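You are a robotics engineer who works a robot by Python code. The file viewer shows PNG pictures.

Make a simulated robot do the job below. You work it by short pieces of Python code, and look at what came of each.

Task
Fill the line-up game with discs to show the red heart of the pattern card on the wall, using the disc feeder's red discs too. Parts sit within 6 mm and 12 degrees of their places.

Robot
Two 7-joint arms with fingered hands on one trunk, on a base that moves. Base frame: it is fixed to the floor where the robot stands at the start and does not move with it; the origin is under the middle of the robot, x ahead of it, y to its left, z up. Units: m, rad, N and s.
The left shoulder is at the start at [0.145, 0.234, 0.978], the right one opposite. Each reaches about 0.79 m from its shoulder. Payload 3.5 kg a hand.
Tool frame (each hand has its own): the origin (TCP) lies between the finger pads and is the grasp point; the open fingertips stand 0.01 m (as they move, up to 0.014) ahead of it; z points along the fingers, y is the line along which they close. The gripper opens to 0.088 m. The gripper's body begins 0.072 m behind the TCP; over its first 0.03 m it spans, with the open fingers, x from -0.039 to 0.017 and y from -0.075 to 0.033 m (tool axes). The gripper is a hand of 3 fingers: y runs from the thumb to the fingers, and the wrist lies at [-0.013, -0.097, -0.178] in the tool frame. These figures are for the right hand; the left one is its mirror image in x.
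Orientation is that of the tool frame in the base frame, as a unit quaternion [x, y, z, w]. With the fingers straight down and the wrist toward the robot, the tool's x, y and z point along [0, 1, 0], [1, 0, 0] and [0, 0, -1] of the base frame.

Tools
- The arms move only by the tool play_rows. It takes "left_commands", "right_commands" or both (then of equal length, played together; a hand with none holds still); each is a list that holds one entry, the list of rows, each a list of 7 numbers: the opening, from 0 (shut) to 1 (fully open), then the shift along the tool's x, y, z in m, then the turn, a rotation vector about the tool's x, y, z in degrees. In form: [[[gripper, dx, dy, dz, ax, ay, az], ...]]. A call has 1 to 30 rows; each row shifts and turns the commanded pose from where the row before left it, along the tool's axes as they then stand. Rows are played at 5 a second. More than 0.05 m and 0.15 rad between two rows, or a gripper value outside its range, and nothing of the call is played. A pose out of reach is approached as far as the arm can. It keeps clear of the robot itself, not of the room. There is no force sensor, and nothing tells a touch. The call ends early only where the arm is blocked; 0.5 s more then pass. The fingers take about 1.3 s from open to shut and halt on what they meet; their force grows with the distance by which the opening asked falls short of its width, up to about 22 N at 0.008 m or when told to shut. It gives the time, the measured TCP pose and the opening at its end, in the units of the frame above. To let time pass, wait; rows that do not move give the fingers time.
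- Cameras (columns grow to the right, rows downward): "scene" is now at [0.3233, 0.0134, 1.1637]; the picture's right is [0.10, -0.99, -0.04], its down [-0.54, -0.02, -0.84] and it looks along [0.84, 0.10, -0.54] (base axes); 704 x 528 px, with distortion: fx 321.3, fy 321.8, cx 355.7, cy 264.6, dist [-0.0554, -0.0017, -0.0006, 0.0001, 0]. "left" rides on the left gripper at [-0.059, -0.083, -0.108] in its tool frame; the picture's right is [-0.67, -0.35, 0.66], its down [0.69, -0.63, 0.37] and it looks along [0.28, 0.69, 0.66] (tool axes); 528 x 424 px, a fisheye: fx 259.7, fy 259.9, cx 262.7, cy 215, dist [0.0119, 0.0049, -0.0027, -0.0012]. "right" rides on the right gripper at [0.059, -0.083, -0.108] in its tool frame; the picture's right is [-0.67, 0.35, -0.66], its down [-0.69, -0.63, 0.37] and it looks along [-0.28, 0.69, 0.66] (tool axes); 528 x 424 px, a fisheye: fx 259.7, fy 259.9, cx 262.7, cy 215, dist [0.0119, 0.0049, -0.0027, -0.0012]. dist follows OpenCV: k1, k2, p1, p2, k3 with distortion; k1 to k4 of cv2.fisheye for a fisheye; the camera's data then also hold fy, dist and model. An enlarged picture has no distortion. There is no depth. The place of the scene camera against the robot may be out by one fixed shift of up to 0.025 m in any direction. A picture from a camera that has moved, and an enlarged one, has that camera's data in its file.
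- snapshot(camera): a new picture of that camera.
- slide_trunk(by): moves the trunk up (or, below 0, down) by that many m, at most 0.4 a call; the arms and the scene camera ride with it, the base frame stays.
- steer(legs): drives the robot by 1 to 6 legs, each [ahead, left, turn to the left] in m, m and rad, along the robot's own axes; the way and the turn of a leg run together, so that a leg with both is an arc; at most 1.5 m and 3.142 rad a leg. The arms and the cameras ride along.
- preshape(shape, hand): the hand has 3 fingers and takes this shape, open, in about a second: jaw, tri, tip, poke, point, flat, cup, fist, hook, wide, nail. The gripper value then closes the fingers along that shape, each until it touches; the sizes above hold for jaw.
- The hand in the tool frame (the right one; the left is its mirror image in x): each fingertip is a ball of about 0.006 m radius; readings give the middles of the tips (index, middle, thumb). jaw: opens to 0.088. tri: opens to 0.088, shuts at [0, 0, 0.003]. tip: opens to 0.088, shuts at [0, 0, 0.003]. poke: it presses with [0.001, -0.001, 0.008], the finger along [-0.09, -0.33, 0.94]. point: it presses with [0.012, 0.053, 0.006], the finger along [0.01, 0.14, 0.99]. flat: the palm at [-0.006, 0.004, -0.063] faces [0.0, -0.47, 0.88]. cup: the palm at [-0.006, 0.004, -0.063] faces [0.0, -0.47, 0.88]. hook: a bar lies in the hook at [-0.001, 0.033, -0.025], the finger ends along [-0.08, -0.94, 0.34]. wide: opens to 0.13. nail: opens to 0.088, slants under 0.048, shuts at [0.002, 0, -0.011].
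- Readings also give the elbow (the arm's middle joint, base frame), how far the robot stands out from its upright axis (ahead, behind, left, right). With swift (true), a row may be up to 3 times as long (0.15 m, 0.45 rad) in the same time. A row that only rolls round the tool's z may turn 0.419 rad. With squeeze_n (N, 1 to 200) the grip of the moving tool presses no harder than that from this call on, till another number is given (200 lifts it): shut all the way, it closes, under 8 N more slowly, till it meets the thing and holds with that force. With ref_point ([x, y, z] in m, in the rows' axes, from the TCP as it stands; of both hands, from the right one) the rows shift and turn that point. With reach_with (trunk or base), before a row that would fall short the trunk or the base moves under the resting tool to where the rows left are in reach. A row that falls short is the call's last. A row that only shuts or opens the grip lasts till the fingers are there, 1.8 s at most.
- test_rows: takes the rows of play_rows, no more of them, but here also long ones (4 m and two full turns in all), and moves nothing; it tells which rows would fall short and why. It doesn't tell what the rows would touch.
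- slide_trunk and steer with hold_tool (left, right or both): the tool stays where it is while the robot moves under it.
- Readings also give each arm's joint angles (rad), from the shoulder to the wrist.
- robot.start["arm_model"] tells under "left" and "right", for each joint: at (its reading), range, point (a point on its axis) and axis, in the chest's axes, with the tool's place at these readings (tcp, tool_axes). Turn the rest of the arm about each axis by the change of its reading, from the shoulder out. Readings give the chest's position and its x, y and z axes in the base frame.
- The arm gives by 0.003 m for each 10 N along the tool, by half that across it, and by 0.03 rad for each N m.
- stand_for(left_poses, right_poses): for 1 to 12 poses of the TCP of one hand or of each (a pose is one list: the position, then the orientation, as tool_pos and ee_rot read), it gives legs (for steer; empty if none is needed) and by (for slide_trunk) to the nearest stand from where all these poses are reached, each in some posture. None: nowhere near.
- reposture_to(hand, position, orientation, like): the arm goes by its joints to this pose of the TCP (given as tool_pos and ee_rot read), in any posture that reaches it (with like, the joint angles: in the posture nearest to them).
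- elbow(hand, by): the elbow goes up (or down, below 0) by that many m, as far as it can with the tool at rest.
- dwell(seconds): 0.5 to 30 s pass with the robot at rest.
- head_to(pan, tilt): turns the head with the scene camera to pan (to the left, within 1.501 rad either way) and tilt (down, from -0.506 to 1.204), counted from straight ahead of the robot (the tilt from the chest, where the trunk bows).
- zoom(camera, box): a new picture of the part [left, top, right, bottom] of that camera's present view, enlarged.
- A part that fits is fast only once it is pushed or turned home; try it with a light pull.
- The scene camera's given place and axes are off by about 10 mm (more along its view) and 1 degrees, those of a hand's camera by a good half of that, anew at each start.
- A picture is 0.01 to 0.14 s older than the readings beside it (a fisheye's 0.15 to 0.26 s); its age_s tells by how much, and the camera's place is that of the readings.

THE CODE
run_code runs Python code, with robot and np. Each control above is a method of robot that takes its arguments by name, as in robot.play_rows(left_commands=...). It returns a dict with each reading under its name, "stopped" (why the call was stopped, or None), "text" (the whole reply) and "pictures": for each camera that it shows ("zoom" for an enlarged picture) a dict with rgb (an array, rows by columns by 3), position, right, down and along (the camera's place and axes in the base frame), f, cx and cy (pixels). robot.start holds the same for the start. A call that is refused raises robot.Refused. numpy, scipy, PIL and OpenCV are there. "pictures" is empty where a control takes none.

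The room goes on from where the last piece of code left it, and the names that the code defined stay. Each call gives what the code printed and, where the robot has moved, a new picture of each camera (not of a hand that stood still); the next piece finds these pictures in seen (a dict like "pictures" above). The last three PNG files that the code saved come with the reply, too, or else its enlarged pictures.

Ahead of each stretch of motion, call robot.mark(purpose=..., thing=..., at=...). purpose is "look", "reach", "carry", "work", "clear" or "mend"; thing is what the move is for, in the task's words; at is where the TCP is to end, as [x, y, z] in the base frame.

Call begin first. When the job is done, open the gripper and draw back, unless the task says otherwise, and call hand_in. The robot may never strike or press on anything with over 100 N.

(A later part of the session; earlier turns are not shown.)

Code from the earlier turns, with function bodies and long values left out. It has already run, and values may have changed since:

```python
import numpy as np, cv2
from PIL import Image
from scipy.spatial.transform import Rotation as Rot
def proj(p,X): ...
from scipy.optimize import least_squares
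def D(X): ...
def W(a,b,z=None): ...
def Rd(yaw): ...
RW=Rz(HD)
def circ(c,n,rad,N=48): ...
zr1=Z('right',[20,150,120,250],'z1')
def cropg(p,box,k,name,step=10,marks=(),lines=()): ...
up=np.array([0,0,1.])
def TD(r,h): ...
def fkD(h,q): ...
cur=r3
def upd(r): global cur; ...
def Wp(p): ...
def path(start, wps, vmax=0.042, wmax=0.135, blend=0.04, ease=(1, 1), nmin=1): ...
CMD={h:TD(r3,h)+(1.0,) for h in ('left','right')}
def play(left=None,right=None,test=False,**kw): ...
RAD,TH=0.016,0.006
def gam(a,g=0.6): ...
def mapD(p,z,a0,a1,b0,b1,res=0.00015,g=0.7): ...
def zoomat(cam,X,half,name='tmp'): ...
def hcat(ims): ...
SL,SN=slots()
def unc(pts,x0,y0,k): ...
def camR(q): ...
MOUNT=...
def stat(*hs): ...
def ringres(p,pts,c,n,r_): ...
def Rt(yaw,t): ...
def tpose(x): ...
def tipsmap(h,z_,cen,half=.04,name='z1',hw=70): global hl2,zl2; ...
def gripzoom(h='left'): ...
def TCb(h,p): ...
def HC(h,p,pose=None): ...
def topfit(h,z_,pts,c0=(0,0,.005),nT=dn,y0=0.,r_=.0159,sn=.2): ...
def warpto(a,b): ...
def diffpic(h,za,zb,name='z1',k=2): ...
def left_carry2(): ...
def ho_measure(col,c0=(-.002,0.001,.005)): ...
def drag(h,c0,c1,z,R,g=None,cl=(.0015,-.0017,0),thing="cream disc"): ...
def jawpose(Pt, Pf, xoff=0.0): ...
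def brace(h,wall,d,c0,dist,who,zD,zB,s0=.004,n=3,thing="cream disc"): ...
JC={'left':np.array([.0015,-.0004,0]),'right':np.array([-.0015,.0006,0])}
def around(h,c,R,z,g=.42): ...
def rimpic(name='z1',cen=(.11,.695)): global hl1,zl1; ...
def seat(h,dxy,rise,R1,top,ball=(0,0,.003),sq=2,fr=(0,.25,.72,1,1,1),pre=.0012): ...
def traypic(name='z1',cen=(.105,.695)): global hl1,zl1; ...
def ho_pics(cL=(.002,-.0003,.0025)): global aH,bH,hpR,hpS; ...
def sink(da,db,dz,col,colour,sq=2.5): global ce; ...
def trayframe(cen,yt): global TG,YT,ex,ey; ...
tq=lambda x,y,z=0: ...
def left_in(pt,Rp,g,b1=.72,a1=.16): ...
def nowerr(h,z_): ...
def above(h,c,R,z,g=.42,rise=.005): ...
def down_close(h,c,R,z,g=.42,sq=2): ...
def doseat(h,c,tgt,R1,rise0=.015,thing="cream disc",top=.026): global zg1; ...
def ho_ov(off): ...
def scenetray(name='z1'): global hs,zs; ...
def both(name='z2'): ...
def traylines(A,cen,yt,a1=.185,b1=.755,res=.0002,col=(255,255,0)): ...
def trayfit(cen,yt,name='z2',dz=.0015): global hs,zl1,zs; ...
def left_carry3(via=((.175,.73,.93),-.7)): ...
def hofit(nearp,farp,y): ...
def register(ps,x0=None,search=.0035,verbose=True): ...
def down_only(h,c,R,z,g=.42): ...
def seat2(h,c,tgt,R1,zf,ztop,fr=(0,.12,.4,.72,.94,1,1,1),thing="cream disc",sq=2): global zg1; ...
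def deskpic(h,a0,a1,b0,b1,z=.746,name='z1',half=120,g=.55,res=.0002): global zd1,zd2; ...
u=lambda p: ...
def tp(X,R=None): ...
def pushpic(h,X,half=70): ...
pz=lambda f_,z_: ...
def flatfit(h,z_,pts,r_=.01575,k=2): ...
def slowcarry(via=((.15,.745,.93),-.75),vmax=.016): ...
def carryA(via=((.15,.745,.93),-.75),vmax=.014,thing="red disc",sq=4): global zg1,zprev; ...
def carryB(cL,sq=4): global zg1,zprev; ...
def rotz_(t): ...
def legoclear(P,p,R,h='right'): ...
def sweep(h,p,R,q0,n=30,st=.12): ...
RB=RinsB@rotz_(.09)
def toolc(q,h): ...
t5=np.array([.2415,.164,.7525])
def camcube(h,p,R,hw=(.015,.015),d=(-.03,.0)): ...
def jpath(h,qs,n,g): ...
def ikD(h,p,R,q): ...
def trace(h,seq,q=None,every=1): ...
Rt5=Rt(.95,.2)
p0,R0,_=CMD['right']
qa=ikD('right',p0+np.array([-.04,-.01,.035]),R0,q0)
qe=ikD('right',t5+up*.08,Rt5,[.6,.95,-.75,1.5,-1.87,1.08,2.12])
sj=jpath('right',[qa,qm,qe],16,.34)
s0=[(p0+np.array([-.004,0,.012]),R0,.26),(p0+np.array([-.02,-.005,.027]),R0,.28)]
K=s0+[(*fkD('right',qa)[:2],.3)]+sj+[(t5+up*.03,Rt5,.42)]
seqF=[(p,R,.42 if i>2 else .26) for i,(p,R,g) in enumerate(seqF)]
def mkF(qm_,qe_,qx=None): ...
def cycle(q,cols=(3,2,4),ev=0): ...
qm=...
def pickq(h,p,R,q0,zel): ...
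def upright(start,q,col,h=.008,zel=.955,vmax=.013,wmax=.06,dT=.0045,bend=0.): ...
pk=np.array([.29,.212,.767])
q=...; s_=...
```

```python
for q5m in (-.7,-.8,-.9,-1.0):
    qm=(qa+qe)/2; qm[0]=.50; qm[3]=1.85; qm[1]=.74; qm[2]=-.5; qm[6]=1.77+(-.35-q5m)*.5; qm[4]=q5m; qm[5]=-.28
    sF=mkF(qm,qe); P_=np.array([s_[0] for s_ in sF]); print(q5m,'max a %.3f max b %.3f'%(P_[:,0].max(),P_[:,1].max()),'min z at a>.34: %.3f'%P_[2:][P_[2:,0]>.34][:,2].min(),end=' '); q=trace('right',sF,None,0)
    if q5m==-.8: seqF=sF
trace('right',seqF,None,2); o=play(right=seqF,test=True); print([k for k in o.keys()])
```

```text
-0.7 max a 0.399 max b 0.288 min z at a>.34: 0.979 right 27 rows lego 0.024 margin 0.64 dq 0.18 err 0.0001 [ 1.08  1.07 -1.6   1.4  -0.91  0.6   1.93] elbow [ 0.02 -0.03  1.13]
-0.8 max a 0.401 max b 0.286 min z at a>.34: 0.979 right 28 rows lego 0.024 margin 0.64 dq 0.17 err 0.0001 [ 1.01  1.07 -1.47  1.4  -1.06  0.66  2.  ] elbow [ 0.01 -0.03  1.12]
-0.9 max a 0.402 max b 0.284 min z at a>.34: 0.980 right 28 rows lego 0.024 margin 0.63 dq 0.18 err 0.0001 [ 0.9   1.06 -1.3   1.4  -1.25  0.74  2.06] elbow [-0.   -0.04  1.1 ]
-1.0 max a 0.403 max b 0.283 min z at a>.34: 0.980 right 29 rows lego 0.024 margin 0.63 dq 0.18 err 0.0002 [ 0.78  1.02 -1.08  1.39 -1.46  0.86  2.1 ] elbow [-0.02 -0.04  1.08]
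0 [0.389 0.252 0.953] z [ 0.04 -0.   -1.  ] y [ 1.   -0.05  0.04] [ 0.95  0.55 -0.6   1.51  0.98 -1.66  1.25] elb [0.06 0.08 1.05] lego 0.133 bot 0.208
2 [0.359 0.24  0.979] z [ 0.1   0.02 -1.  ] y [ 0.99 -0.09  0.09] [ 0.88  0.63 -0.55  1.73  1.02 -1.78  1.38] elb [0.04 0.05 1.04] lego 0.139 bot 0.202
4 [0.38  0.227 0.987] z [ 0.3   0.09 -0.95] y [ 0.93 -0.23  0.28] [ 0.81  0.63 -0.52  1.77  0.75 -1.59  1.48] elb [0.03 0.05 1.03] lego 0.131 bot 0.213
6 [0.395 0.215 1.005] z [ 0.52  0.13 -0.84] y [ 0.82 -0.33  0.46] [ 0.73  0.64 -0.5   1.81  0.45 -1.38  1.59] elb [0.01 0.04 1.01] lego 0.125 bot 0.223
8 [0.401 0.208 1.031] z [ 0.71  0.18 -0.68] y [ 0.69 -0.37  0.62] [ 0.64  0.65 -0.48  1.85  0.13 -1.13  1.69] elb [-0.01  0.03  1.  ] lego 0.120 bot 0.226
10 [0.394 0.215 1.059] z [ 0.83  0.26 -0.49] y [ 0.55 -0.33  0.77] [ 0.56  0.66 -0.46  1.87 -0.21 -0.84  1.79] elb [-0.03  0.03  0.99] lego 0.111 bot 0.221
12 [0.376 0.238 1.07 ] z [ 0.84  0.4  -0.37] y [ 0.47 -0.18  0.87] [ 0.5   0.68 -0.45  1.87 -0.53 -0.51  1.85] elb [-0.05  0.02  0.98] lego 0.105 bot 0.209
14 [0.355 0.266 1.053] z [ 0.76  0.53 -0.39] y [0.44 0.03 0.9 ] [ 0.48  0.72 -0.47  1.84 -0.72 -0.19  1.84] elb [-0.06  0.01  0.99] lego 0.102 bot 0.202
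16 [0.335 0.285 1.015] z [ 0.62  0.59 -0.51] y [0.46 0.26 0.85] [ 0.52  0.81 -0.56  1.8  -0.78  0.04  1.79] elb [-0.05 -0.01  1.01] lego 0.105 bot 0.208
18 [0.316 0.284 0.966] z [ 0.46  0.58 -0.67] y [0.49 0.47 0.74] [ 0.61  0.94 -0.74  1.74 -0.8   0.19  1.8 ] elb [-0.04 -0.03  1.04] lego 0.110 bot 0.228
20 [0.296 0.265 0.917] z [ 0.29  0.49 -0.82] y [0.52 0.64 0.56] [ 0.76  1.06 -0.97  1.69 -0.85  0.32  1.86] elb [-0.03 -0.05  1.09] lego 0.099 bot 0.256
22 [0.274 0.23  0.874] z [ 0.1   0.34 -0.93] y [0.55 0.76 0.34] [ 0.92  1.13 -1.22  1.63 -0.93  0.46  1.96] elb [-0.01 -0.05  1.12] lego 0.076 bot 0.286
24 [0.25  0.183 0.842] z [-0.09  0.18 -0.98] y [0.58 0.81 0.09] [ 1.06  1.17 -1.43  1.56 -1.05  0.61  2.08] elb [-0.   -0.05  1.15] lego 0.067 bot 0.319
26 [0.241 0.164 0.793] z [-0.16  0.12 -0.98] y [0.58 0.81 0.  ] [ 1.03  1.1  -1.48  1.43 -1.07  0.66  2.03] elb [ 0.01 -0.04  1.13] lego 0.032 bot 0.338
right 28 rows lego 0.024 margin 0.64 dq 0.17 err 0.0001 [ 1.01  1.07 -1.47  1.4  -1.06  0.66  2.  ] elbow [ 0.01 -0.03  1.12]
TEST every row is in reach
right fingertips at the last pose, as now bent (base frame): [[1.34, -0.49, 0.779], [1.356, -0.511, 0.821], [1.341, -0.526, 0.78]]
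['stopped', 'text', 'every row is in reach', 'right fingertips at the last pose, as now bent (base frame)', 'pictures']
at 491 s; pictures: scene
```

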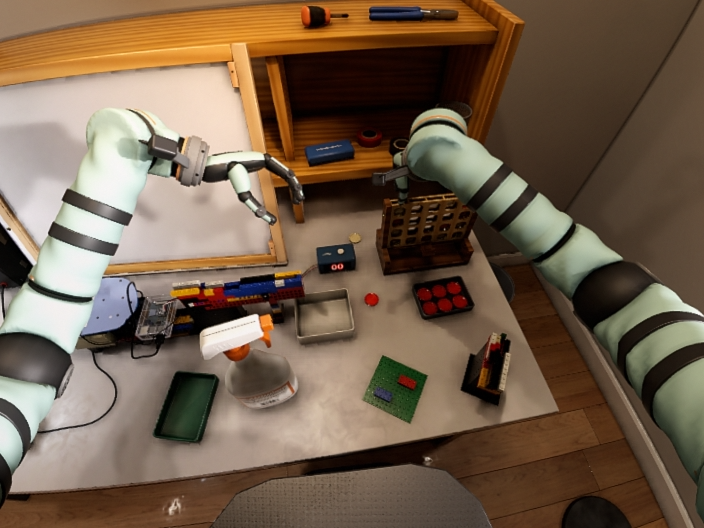

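```python
q5m=-.9; qm=(qa+qe)/2; qm[0]=.50; qm[3]=1.85; qm[1]=.74; qm[2]=-.5; qm[6]=1.77+(-.35-q5m)*.5; qm[4]=q5m; qm[5]=-.28
seqF=mkF(qm,qe); o=play(right=seqF,test=True); assert 'every row' in o['text']
robot.mark(purpose="reach", thing="red disc in the black tray", at=Wp(t5))
play(right=seqF)
def rpic(a0,a1,b0,b1,z,name='z1',half=130,res=.0002,g=.45,pose=None):
    global zr1,hr1
    X=W((a0+a1)/2,(b0+b1)/2,z); zr1=zoomat('right',X,half); pm,Rm=pose or mpose('right',zr1); hr1=HC('right',zr1,(pm,Rm)); ims=[]
    for z_ in ([z,.7595] if z<.755 else [z]):
        A=mapD(hr1,z_,a0,a1,b0,b1,res=res,g=g)
        for t_ in cur['right_fingertips']:
            if t_[2]<-.02: continue
            Y=pm+Rm@np.array(t_); cv2.circle(A,(int((b1-Y[1])/res),int((a1-Y[0])/res)),int(.0063/res),(0,255,255),1)
        ims.append(A)
    Image.fromarray(hcat(ims)).save(name+'.png'); print('pose err',np.round((pm-CMD['right'][0])*1e3,1))
def mpose(h,z_):
    # mean of the two pose readings at hand (the last reply's and the picture's)
    t,M=MOUNT[h]; Rc=camR(z_)@M.T; P_=D(np.array(z_['position'])-Rc@t); pm,Rm=TD(cur,h)
    return (pm+P_)/2,Rot.from_matrix([Rm,RW.T@Rc]).mean().as_matrix()
rpic(.20,.32,.09,.24,.7495)
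```

```text
TEST every row is in reach
right fingertips at the last pose, as now bent (base frame): [[1.34, -0.49, 0.779], [1.356, -0.511, 0.821], [1.341, -0.526, 0.78]]
right t=496.8 [0.2408 0.1622 0.786 ] err [-0.7 -1.8  3.5] open 0.0356 tips [-0.0008, 0.0245, 0.0041] [0.0002, -0.0256, 0.003] q [ 0.9   1.05 -1.28  1.38 -1.27  0.77  2.06]
pose err [-0.7 -2.2  2.2]
at 497 s; pictures: scene, right, z1.png
```

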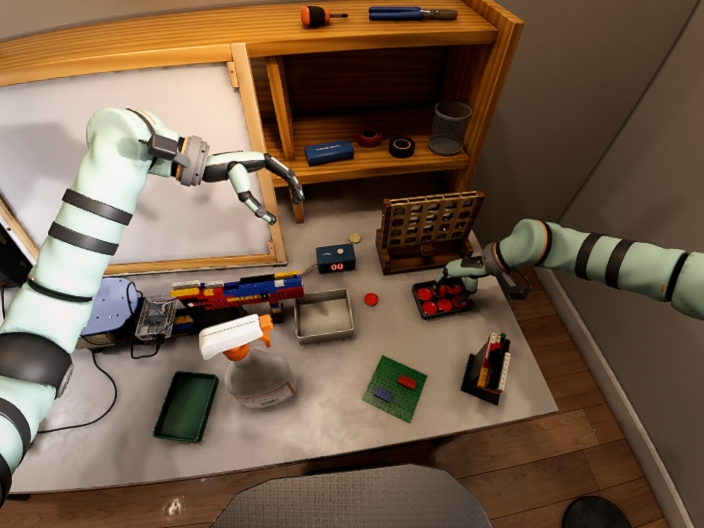

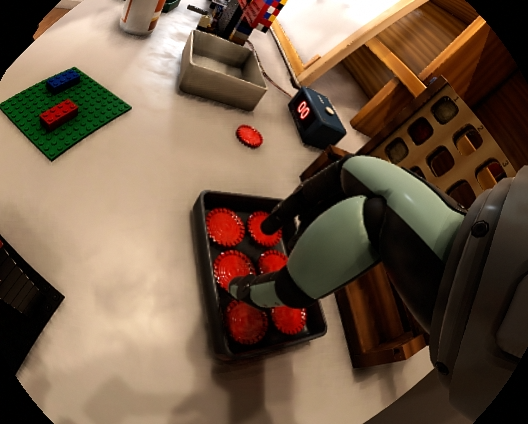

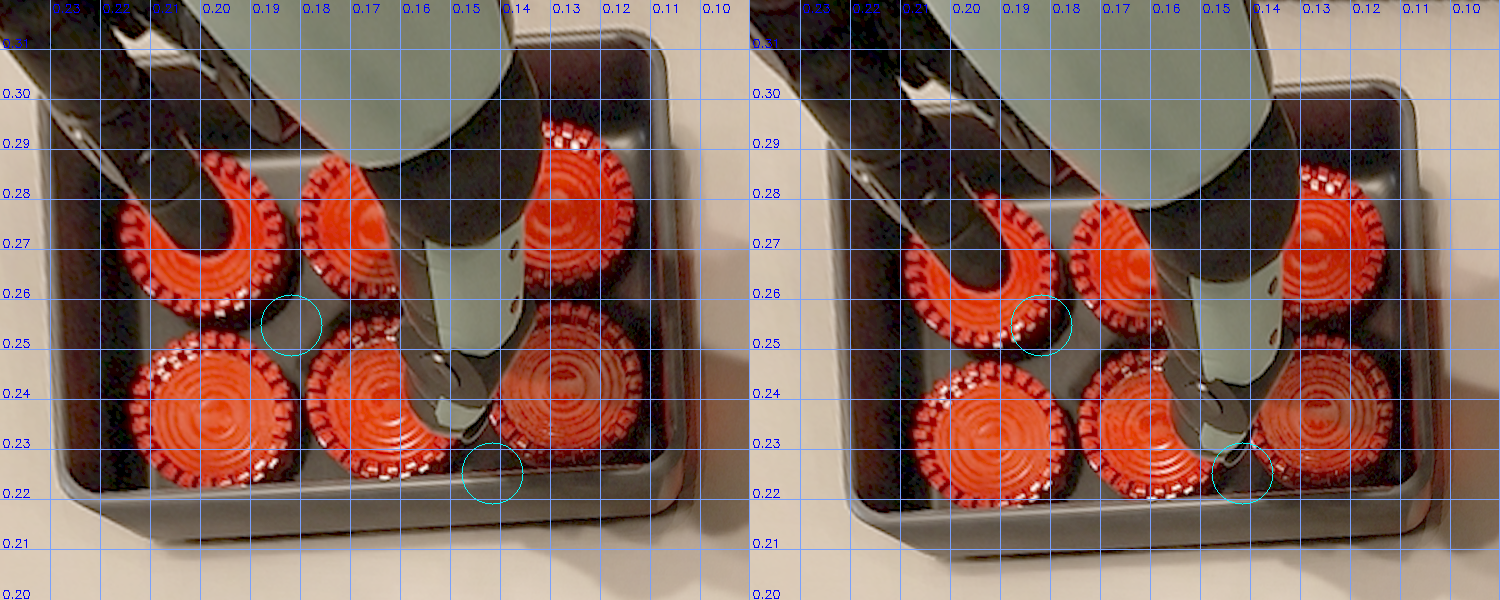

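```python
p,R,_=CMD['right']; l=np.array([.0016,.0010,0])
play(right=path(CMD['right'],[(p+l+up*-.012,R,.38),(p+l+up*-.0225,R,.38)],vmax=.009,blend=.003))
rpic(.205,.285,.12,.21,.7495,half=75,res=.00012)
```

```text
right t=498.3 [0.2426 0.1647 0.7614] err [-0.5 -0.3  1.4] open 0.0328 tips [-0.0002, 0.0223, 0.0044] [-0.0003, -0.0236, 0.0029] q [ 0.87  0.99 -1.27  1.3  -1.25  0.77  2.  ]
pose err [ 0.2 -1.2  0.4]
at 498 s; pictures: scene, right, z1.png
```

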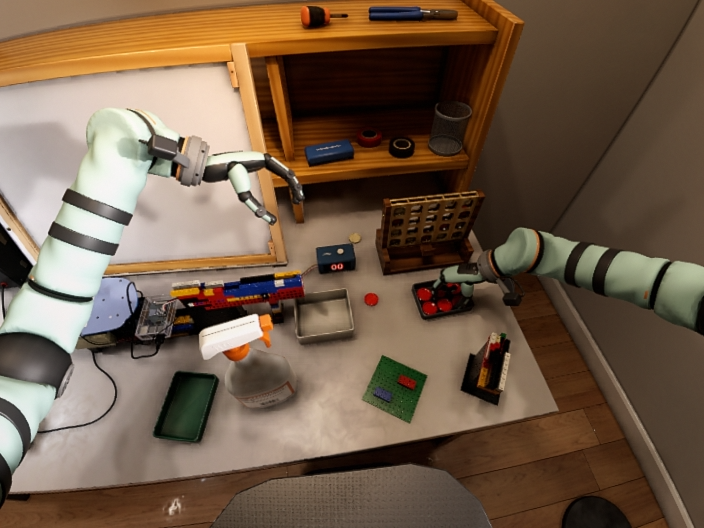

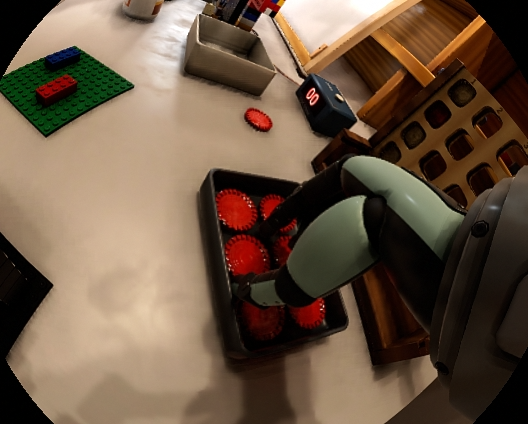

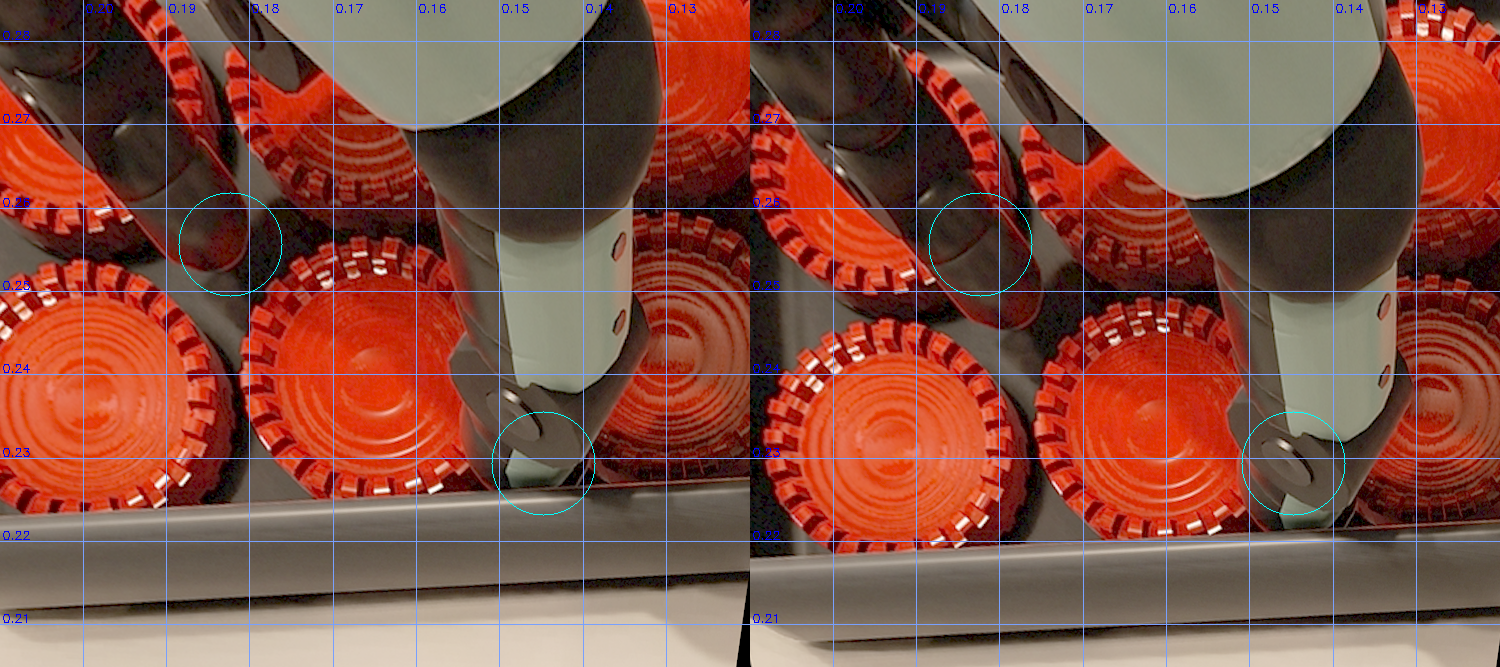

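```python
p,R,g=CMD['right']; l=np.array([-.0004,.0005,0])
play(right=[(p+l+up*dz,R,g) for dz in (-.0015,-.004,-.006,-.0073)])
rpic(.205,.285,.12,.21,.7495,half=75,res=.00012)
zg0=gripzoom('right'); Image.fromarray(cropg(dict(rgb=gam(zg0['rgb'],.45)),(0,0,528,528),2,None)).save('z2.png')
```

```text
right t=499.5 [0.2415 0.164  0.7543] err [-1.2 -1.5  1.6] open 0.0326 tips [-0.0002, 0.0223, 0.0044] [-0.0003, -0.0236, 0.0029] q [ 0.86  0.97 -1.27  1.27 -1.25  0.76  1.98]
pose err [-0.8 -1.8  0.4]
at 500 s; pictures: scene, right, z1.png, z2.png
```

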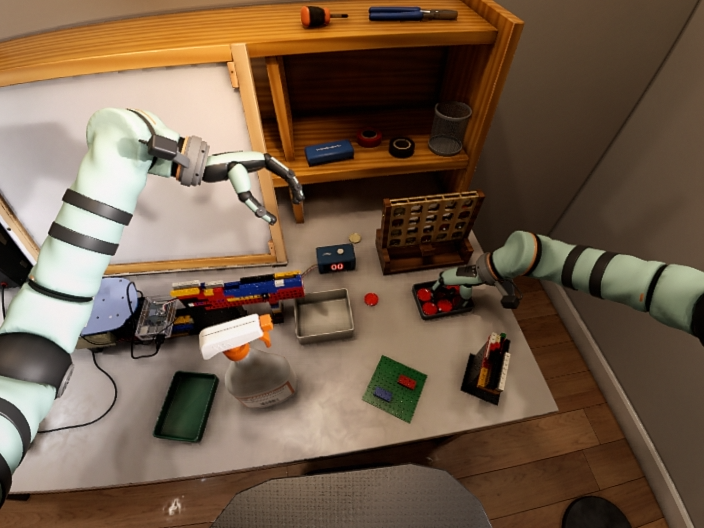

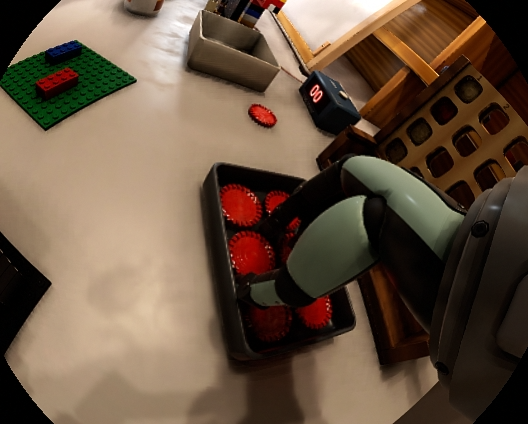

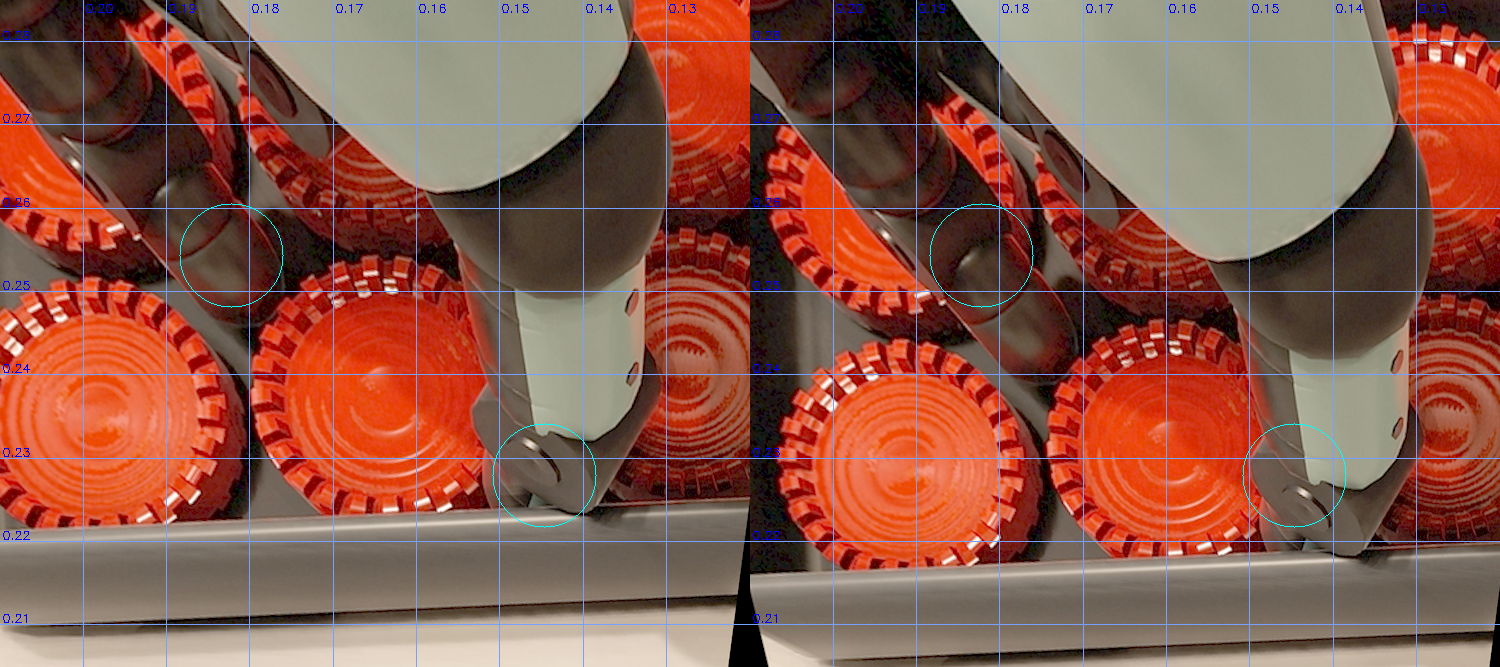

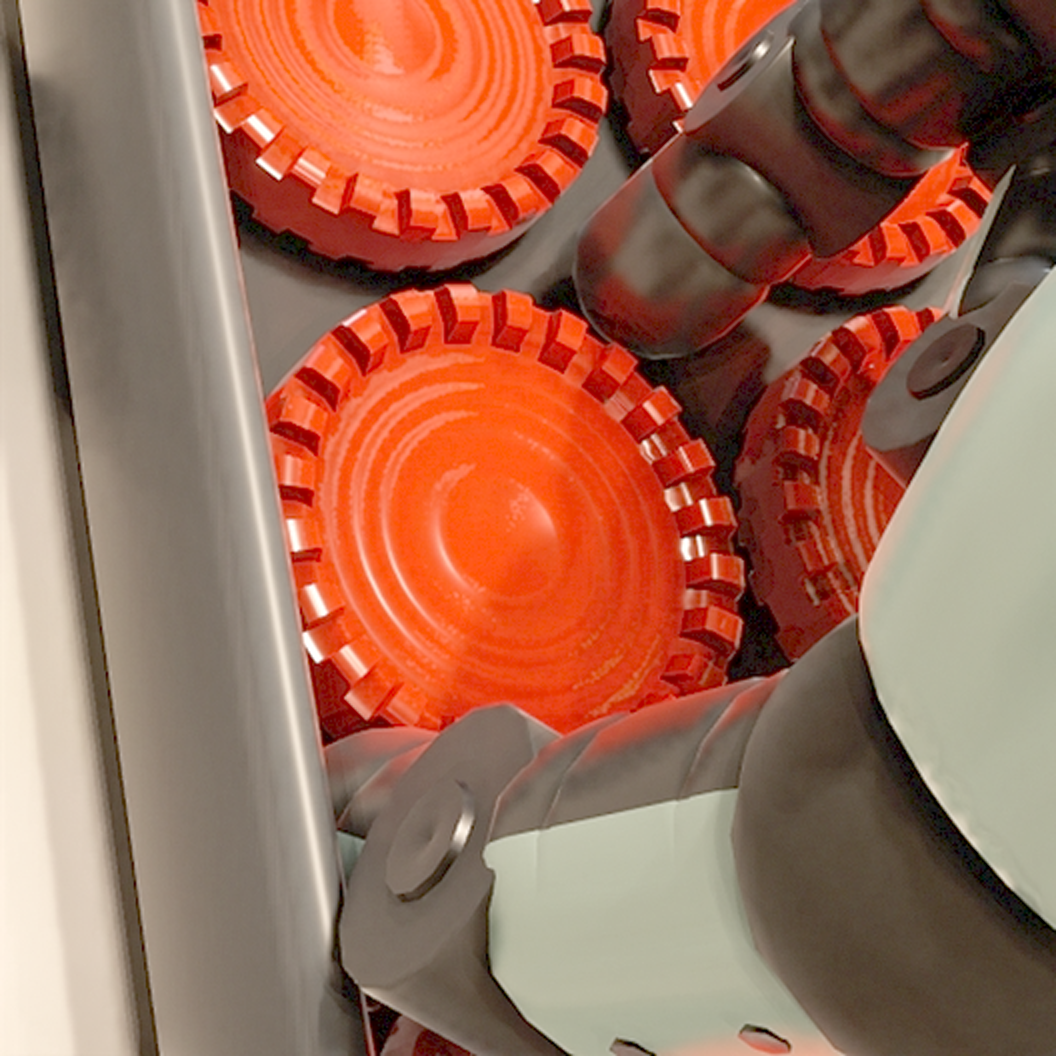

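```python
pts=[(392,296),(447,284),(503,290),(556,308),(607,342),(660,385),(700,440),(730,497),(743,560),(741,622),(726,665),(340,325),(297,375),(277,450),(285,520),(302,605),(348,695)]
def tiltfit(h,z_,pts,r_=.01585,k=2,c0=(0,0,.007)):
    q=TCb(h,z_); nT=TD(cur,h)[1].T@up; so=least_squares(lambda x:ringres(q,unc(pts,0,0,k),x+nT*.0029,nT,r_),c0,x_scale=1e-3,loss='soft_l1'); print('level fit',np.round(so.x*1e3,2),'rms %.2f'%np.sqrt((so.fun**2).mean()),'desk',np.round(TD(cur,h)[0]+TD(cur,h)[1]@so.x,4)); return so.x,nT
c,nT=tiltfit('right',zg0,pts)
q=TCb('right',zg0); L=[proj(q,circ(c+nT*.0029,nT,.01585,90))]
for t_ in cur['right_fingertips'][::2]:
    Y=np.array(t_); L.append(proj(q,circ(Y,(Y-q['position'])/np.linalg.norm(Y-q['position']),.0063,40))); print('ball above disc middle %.1f'%((Y-c)@nT*1e3),'radial %.1f'%(np.linalg.norm(np.cross(Y-c,nT))*1e3))
Image.fromarray(cropg(dict(rgb=gam(zg0['rgb'],.45)),(0,0,528,528),2,None,lines=L)).save('z1.png')
```

```text
level fit [ 0.99 -0.38  8.26] rms 1.95 desk [0.2391 0.1652 0.7464]
ball above disc middle 3.5 radial 22.8
ball above disc middle 5.1 radial 23.3
at 500 s; pictures: z1.png
```

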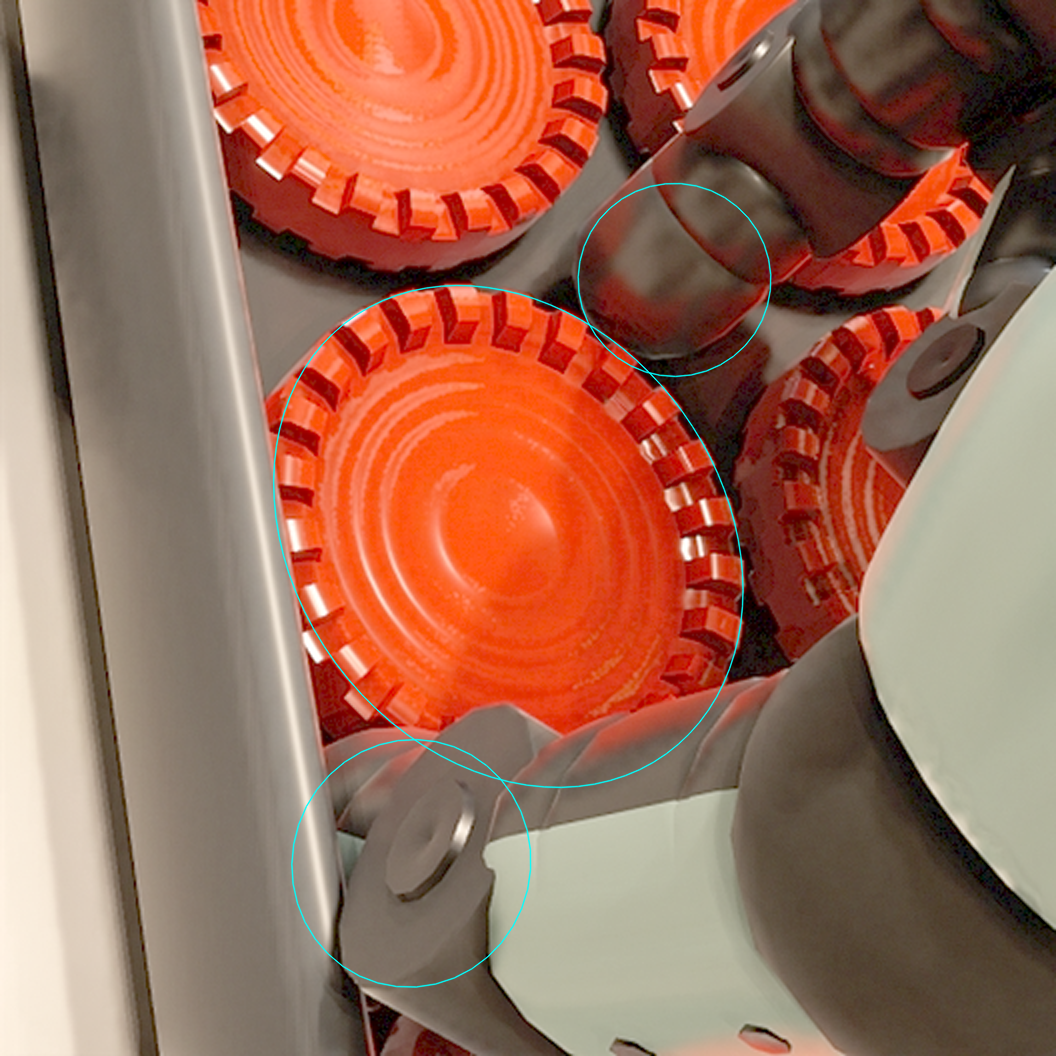

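```python
Rm=TD(cur,'right')[1]; pm=TD(cur,'right')[0]
def freefit(h,z_,pts,c0,r_=.01585,k=2):
    q=TCb(h,z_); pm,Rm=TD(cur,h); n0=Rm.T@up; u,v=Rm.T@np.array([1,0,0]),Rm.T@np.array([0,1,0])
    def un(x): n=n0+x[3]*u+x[4]*v; return x[:3],n/np.linalg.norm(n)
    so=least_squares(lambda x:ringres(q,unc(pts,0,0,k),un(x)[0]+un(x)[1]*.0029,un(x)[1],r_),list(c0)+[0,0],x_scale=[1e-3]*3+[.05]*2,loss='soft_l1'); c,n=un(so.x)
    print('free fit',np.round(c*1e3,2),'n desk',np.round(Rm@n,3),'rms %.2f'%np.sqrt((so.fun**2).mean()),'desk',np.round(pm+Rm@c,4)); return c,n
pts=[(392,296),(447,284),(503,290),(556,308),(612,343),(665,387),(702,442),(730,497),(743,560),(741,622),(726,665),(345,325),(303,385),(281,455),(285,520),(302,600),(348,695),(332,655)]
c,n=freefit('right',zg0,pts,c)
p4=[(207,65),(228,110),(262,150),(310,186),(372,215),(420,228),(470,225),(515,212),(555,188),(588,148),(604,100),(602,45)]
freefit('right',zg0,p4,(.025,.025,.003))
```

```text
free fit [ 1.   -0.74  7.8 ] n desk [ 0.023 -0.027  0.999] rms 1.66 desk [0.239  0.1649 0.7469]
free fit [25.29 24.66  8.92] n desk [ 0.033 -0.105  0.994] rms 1.21 desk [0.2342 0.1995 0.7506]
at 500 s; pictures: none, as the robot has not moved
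```

```python
p,R,g=CMD['right']; p=p+np.array([0,0,-.0013])+R@np.array([.0005,0,0])
play(right=[(p,R,g),(p,R,0),(p,R,0)],squeeze_n=2)
zg1=gripzoom('right'); print(nowerr('right',zg1),cur['right_fingertips']); Image.fromarray(cropg(dict(rgb=gam(zg1['rgb'],.45)),(0,0,528,528),2,None)).save('z1.png'); diffpic('right',zg0,zg1,'z2',k=1)
```

```text
right t=500.6 [0.2414 0.1644 0.754 ] err [-0.9 -1.3  2.5] open 0.0275 tips [0.0001, 0.019, 0.0045] [0.0002, -0.0215, 0.0015] q [ 0.86  0.97 -1.26  1.27 -1.24  0.76  1.97]
(array([ 0.2, -1.5,  1.1]), array([0.0012, 0.0012, 0.0013])) [[0.0001, 0.019, 0.0045], [-0.0072, -0.0035, -0.0412], [0.0002, -0.0215, 0.0015]]
at 501 s; pictures: scene, right, z1.png, z2.png
```

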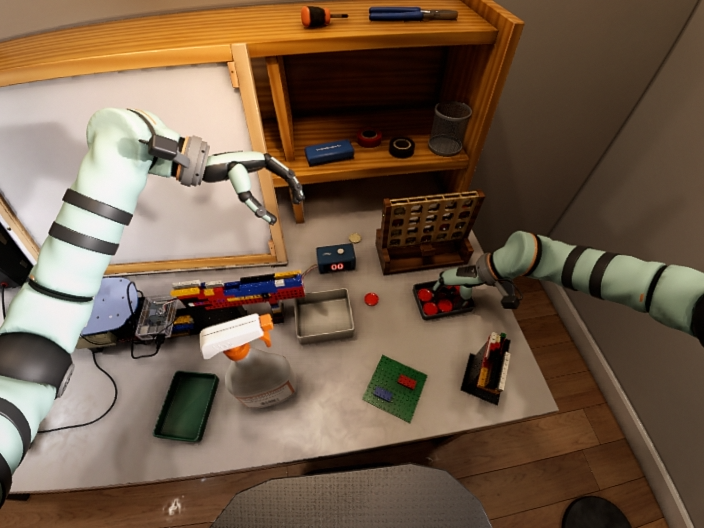

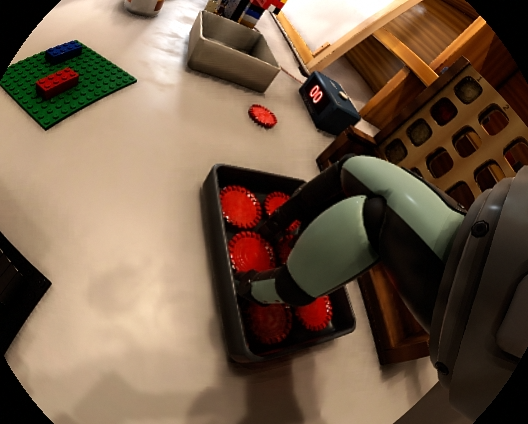

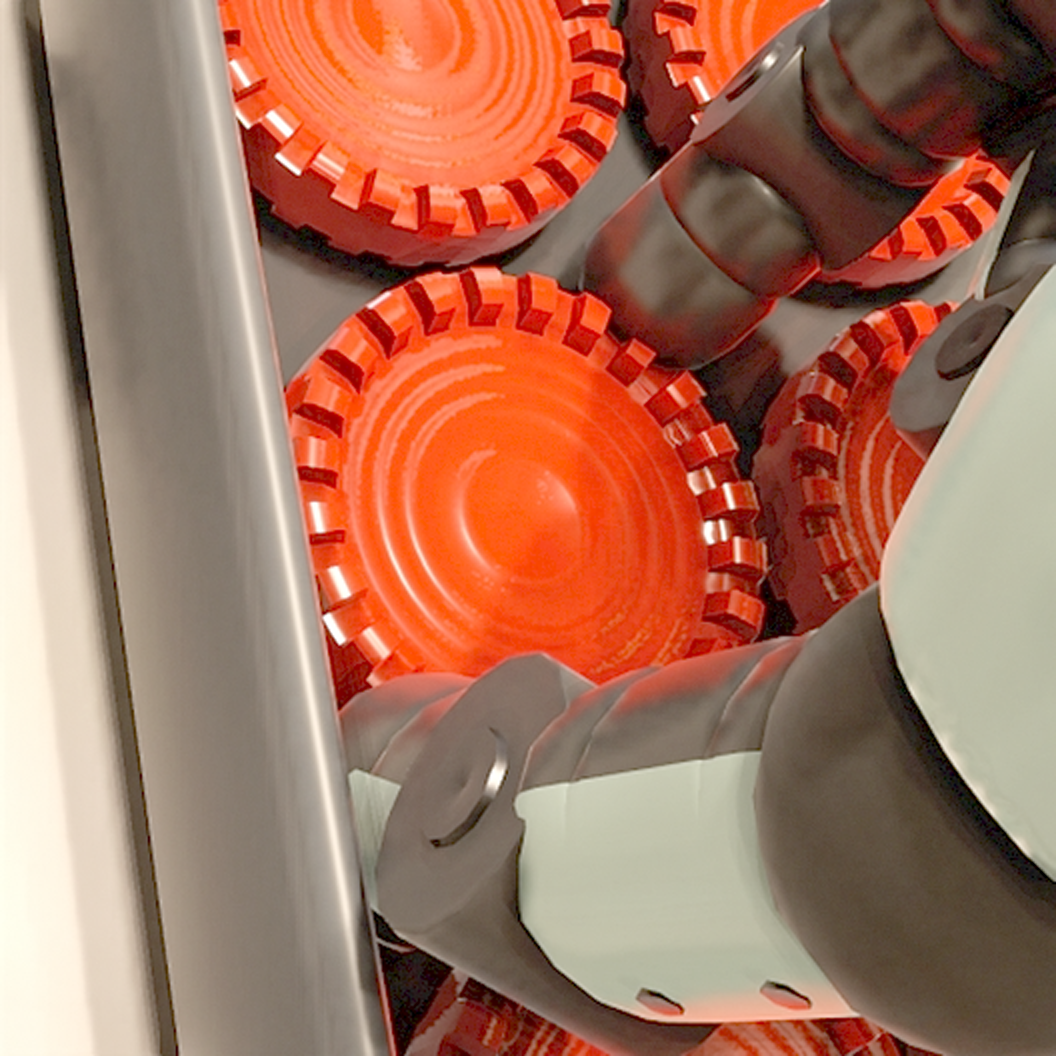

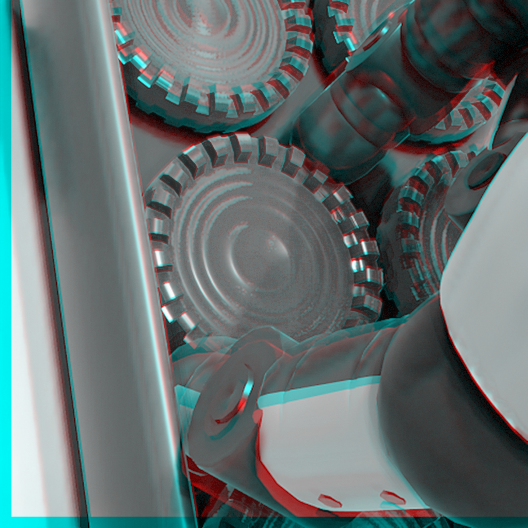

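```python
p,R,_=CMD['right']; spot=np.array([.24,.277,.7497])
robot.mark(purpose="carry", thing="red disc out of the packed tray, to where three fingers fit round it", at=Wp(spot))
zprev=zg1
play(right=[(p+up*dz+np.array([da,0,0]),R,0) for dz,da in ((.0015,0),(.004,0),(.008,.0005),(.0135,.001),(.019,.001),(.0225,.001))],squeeze_n=2)
zg1=gripzoom('right'); Image.fromarray(cropg(dict(rgb=gam(zg1['rgb'],.45)),(0,0,528,528),1.5,None)).save('z1.png'); diffpic('right',zprev,zg1,'z2',k=1)
```

```text
right t=502.2 [0.2431 0.1663 0.7754] err [-0.2  0.5  1.4] open 0.0276 tips [0.0001, 0.019, 0.0045] [0.0002, -0.0215, 0.0015] q [ 0.89  1.02 -1.28  1.35 -1.26  0.76  2.04]
at 502 s; pictures: scene, right, z1.png, z2.png
```

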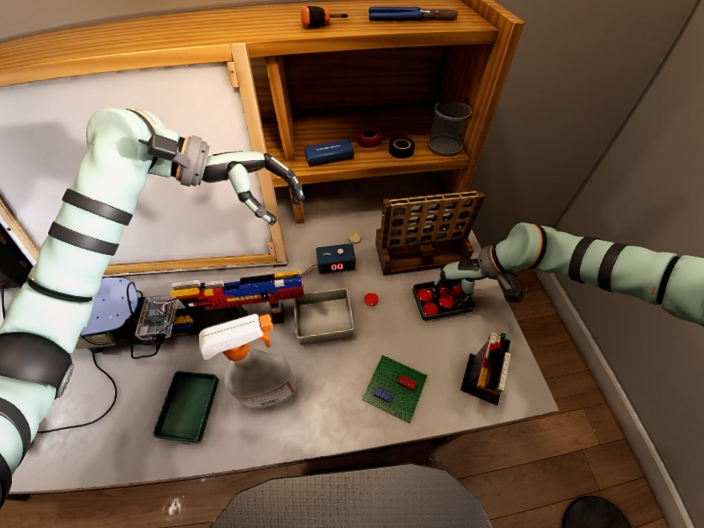

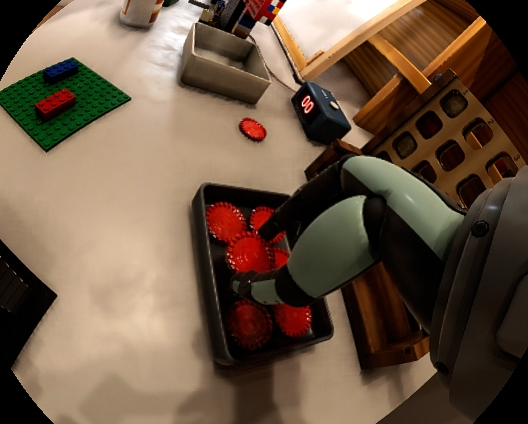

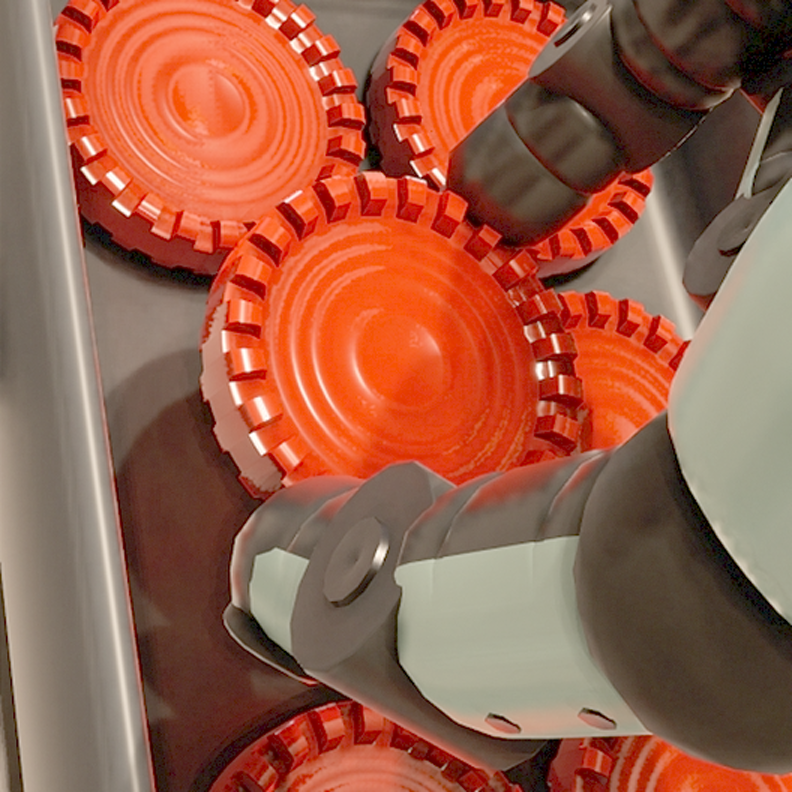

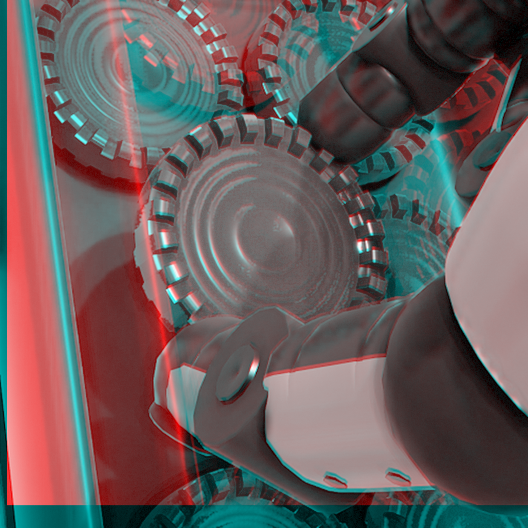

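```python
p,R,_=CMD['right']
seq=path(CMD['right'],[(np.array([.242,.255,p[2]]),R,0),(spot+np.array([0,-.002,.012]),R,0),(spot+up*.003,R,0)],vmax=.011,blend=.008)+[(spot+up*.0005,R,0)]
for s_ in seq: print(np.round(s_[0],4))
trace('right',seq,None,0); zprev=zg1
play(right=seq,squeeze_n=2)
zg1=gripzoom('right'); Image.fromarray(cropg(dict(rgb=gam(zg1['rgb'],.55)),(0,0,528,528),1.5,None)).save('z1.png'); diffpic('right',zprev,zg1,'z2',k=1); print(nowerr('right',zg1))
```

```text
[0.2433 0.1692 0.774 ]
[0.2431 0.1788 0.774 ]
[0.243  0.1895 0.774 ]
[0.2428 0.2001 0.774 ]
[0.2426 0.2108 0.774 ]
[0.2425 0.2215 0.774 ]
[0.2423 0.2321 0.774 ]
[0.2422 0.2428 0.774 ]
[0.2419 0.2532 0.7732]
[0.2412 0.2627 0.7693]
[0.2404 0.2713 0.7634]
[0.24   0.2763 0.7561]
[0.24   0.277  0.7527]
[0.24   0.277  0.7502]
right 14 rows lego 0.019 margin 0.49 dq 0.05 err 0.0002 [ 0.98  0.83 -1.44  1.41 -1.49  0.54  2.5 ] elbow [0.04 0.01 1.08]
right t=505.4 [0.2407 0.2761 0.7518] err [ 0.7 -0.9  1.6] open 0.0264 tips [0.0001, 0.019, 0.0045] [-0.0005, -0.0215, 0.0031] q [ 0.98  0.83 -1.43  1.39 -1.47  0.56  2.47]
(array([ 1.8, -1.4,  0.3]), array([-0.0024,  0.0049,  0.0009]))
at 505 s; pictures: scene, right, z1.png, z2.png
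```

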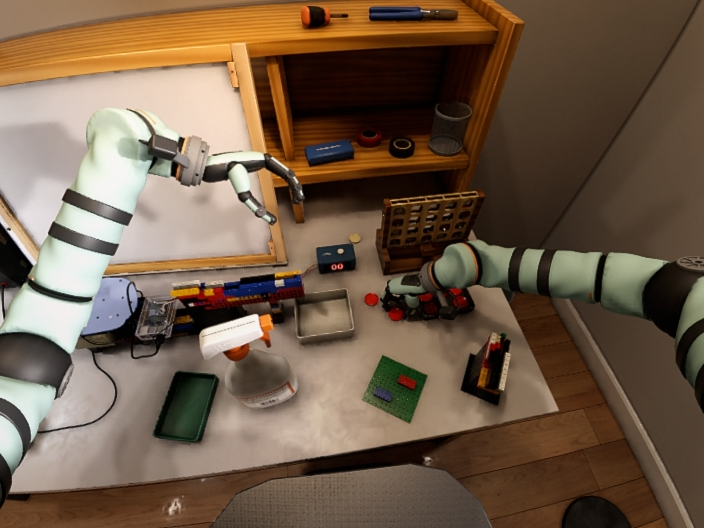

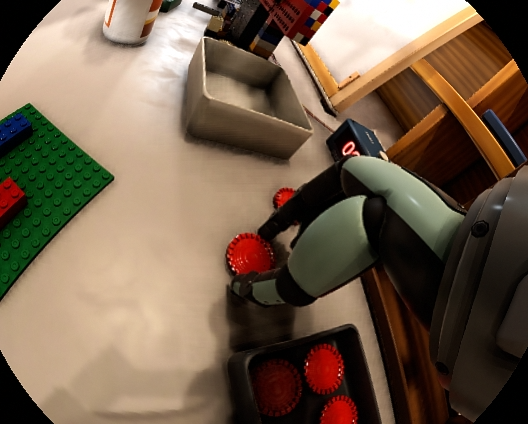

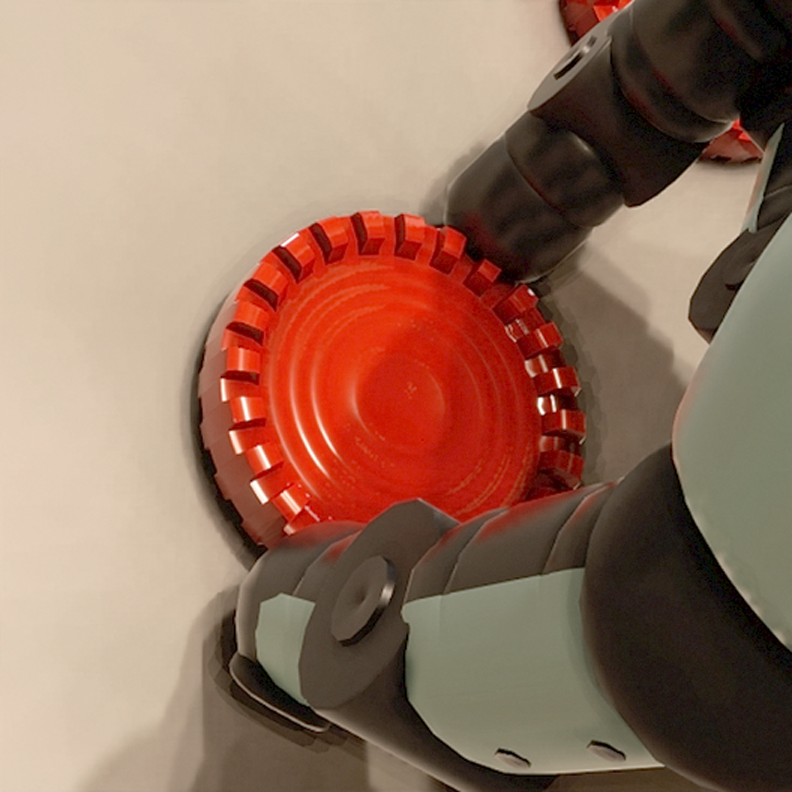

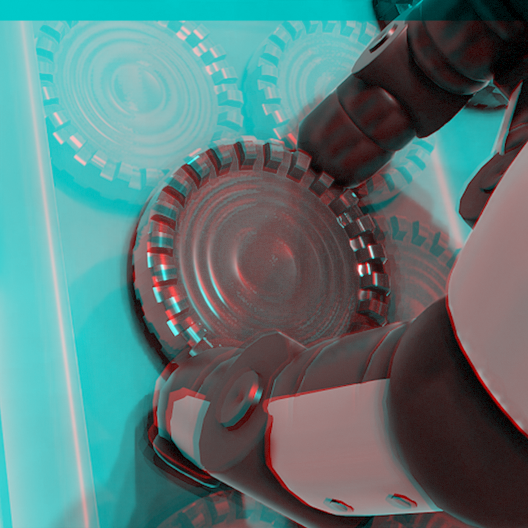

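```python
p,R,_=CMD['right']; YB=1.63; RY=Rd(YB)
pm,Rm=mpose('right',zg1); cD=pm+Rm@np.array([.0008,-.0004,.0074]); print(cD)
ph=np.array([cD[0],cD[1],.777])-RY@JC['right']
robot.mark(purpose="reach", thing="red disc beside the tray, with three fingers", at=Wp((ph[0],ph[1],.749)))
s0=[(p,R,.46),(p+up*.008,R,.46)]
seq=s0+path(s0[-1],[(ph,RY,.46)],vmax=.02,wmax=.14,ease=(.3,.6)); trace('right',seq,None,0)
play(right=seq)
o=upd(robot.preshape(shape='jaw',hand='right')); print(o['stopped'],cur['right_fingertips']); CMD['right']=(CMD['right'][0],CMD['right'][1],1.0); stat('right')
rpic(.19,.31,.20,.35,.7455)
```

```text
[0.2391 0.2768 0.7441]
right 8 rows lego 0.052 margin 0.48 dq 0.20 err 0.0002 [ 1.06  0.8  -1.4   1.35 -1.38  0.92  1.6 ] elbow [0.05 0.03 1.09]
right t=508.2 [0.2382 0.2761 0.7775] err [0.6 0.  0.5] open 0.0387 tips [-0.0003, 0.0259, 0.0037] [0.0006, -0.0266, 0.0022] q [ 1.06  0.79 -1.4   1.33 -1.38  0.93  1.58]
None [[0.0037, 0.047, 0.0028], [-0.0096, 0.0457, 0.0038], [-0.0004, -0.049, 0.0018]]
right t=509.1 [0.2383 0.2762 0.7774] err [0.6 0.1 0.4] open 0.0817 tips [0.0037, 0.047, 0.0028] [-0.0004, -0.049, 0.0018] q [ 1.06  0.79 -1.4   1.33 -1.38  0.93  1.58]
pose err [ 0.7 -0.4 -0.1]
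at 510 s; pictures: scene, right, z1.png
```

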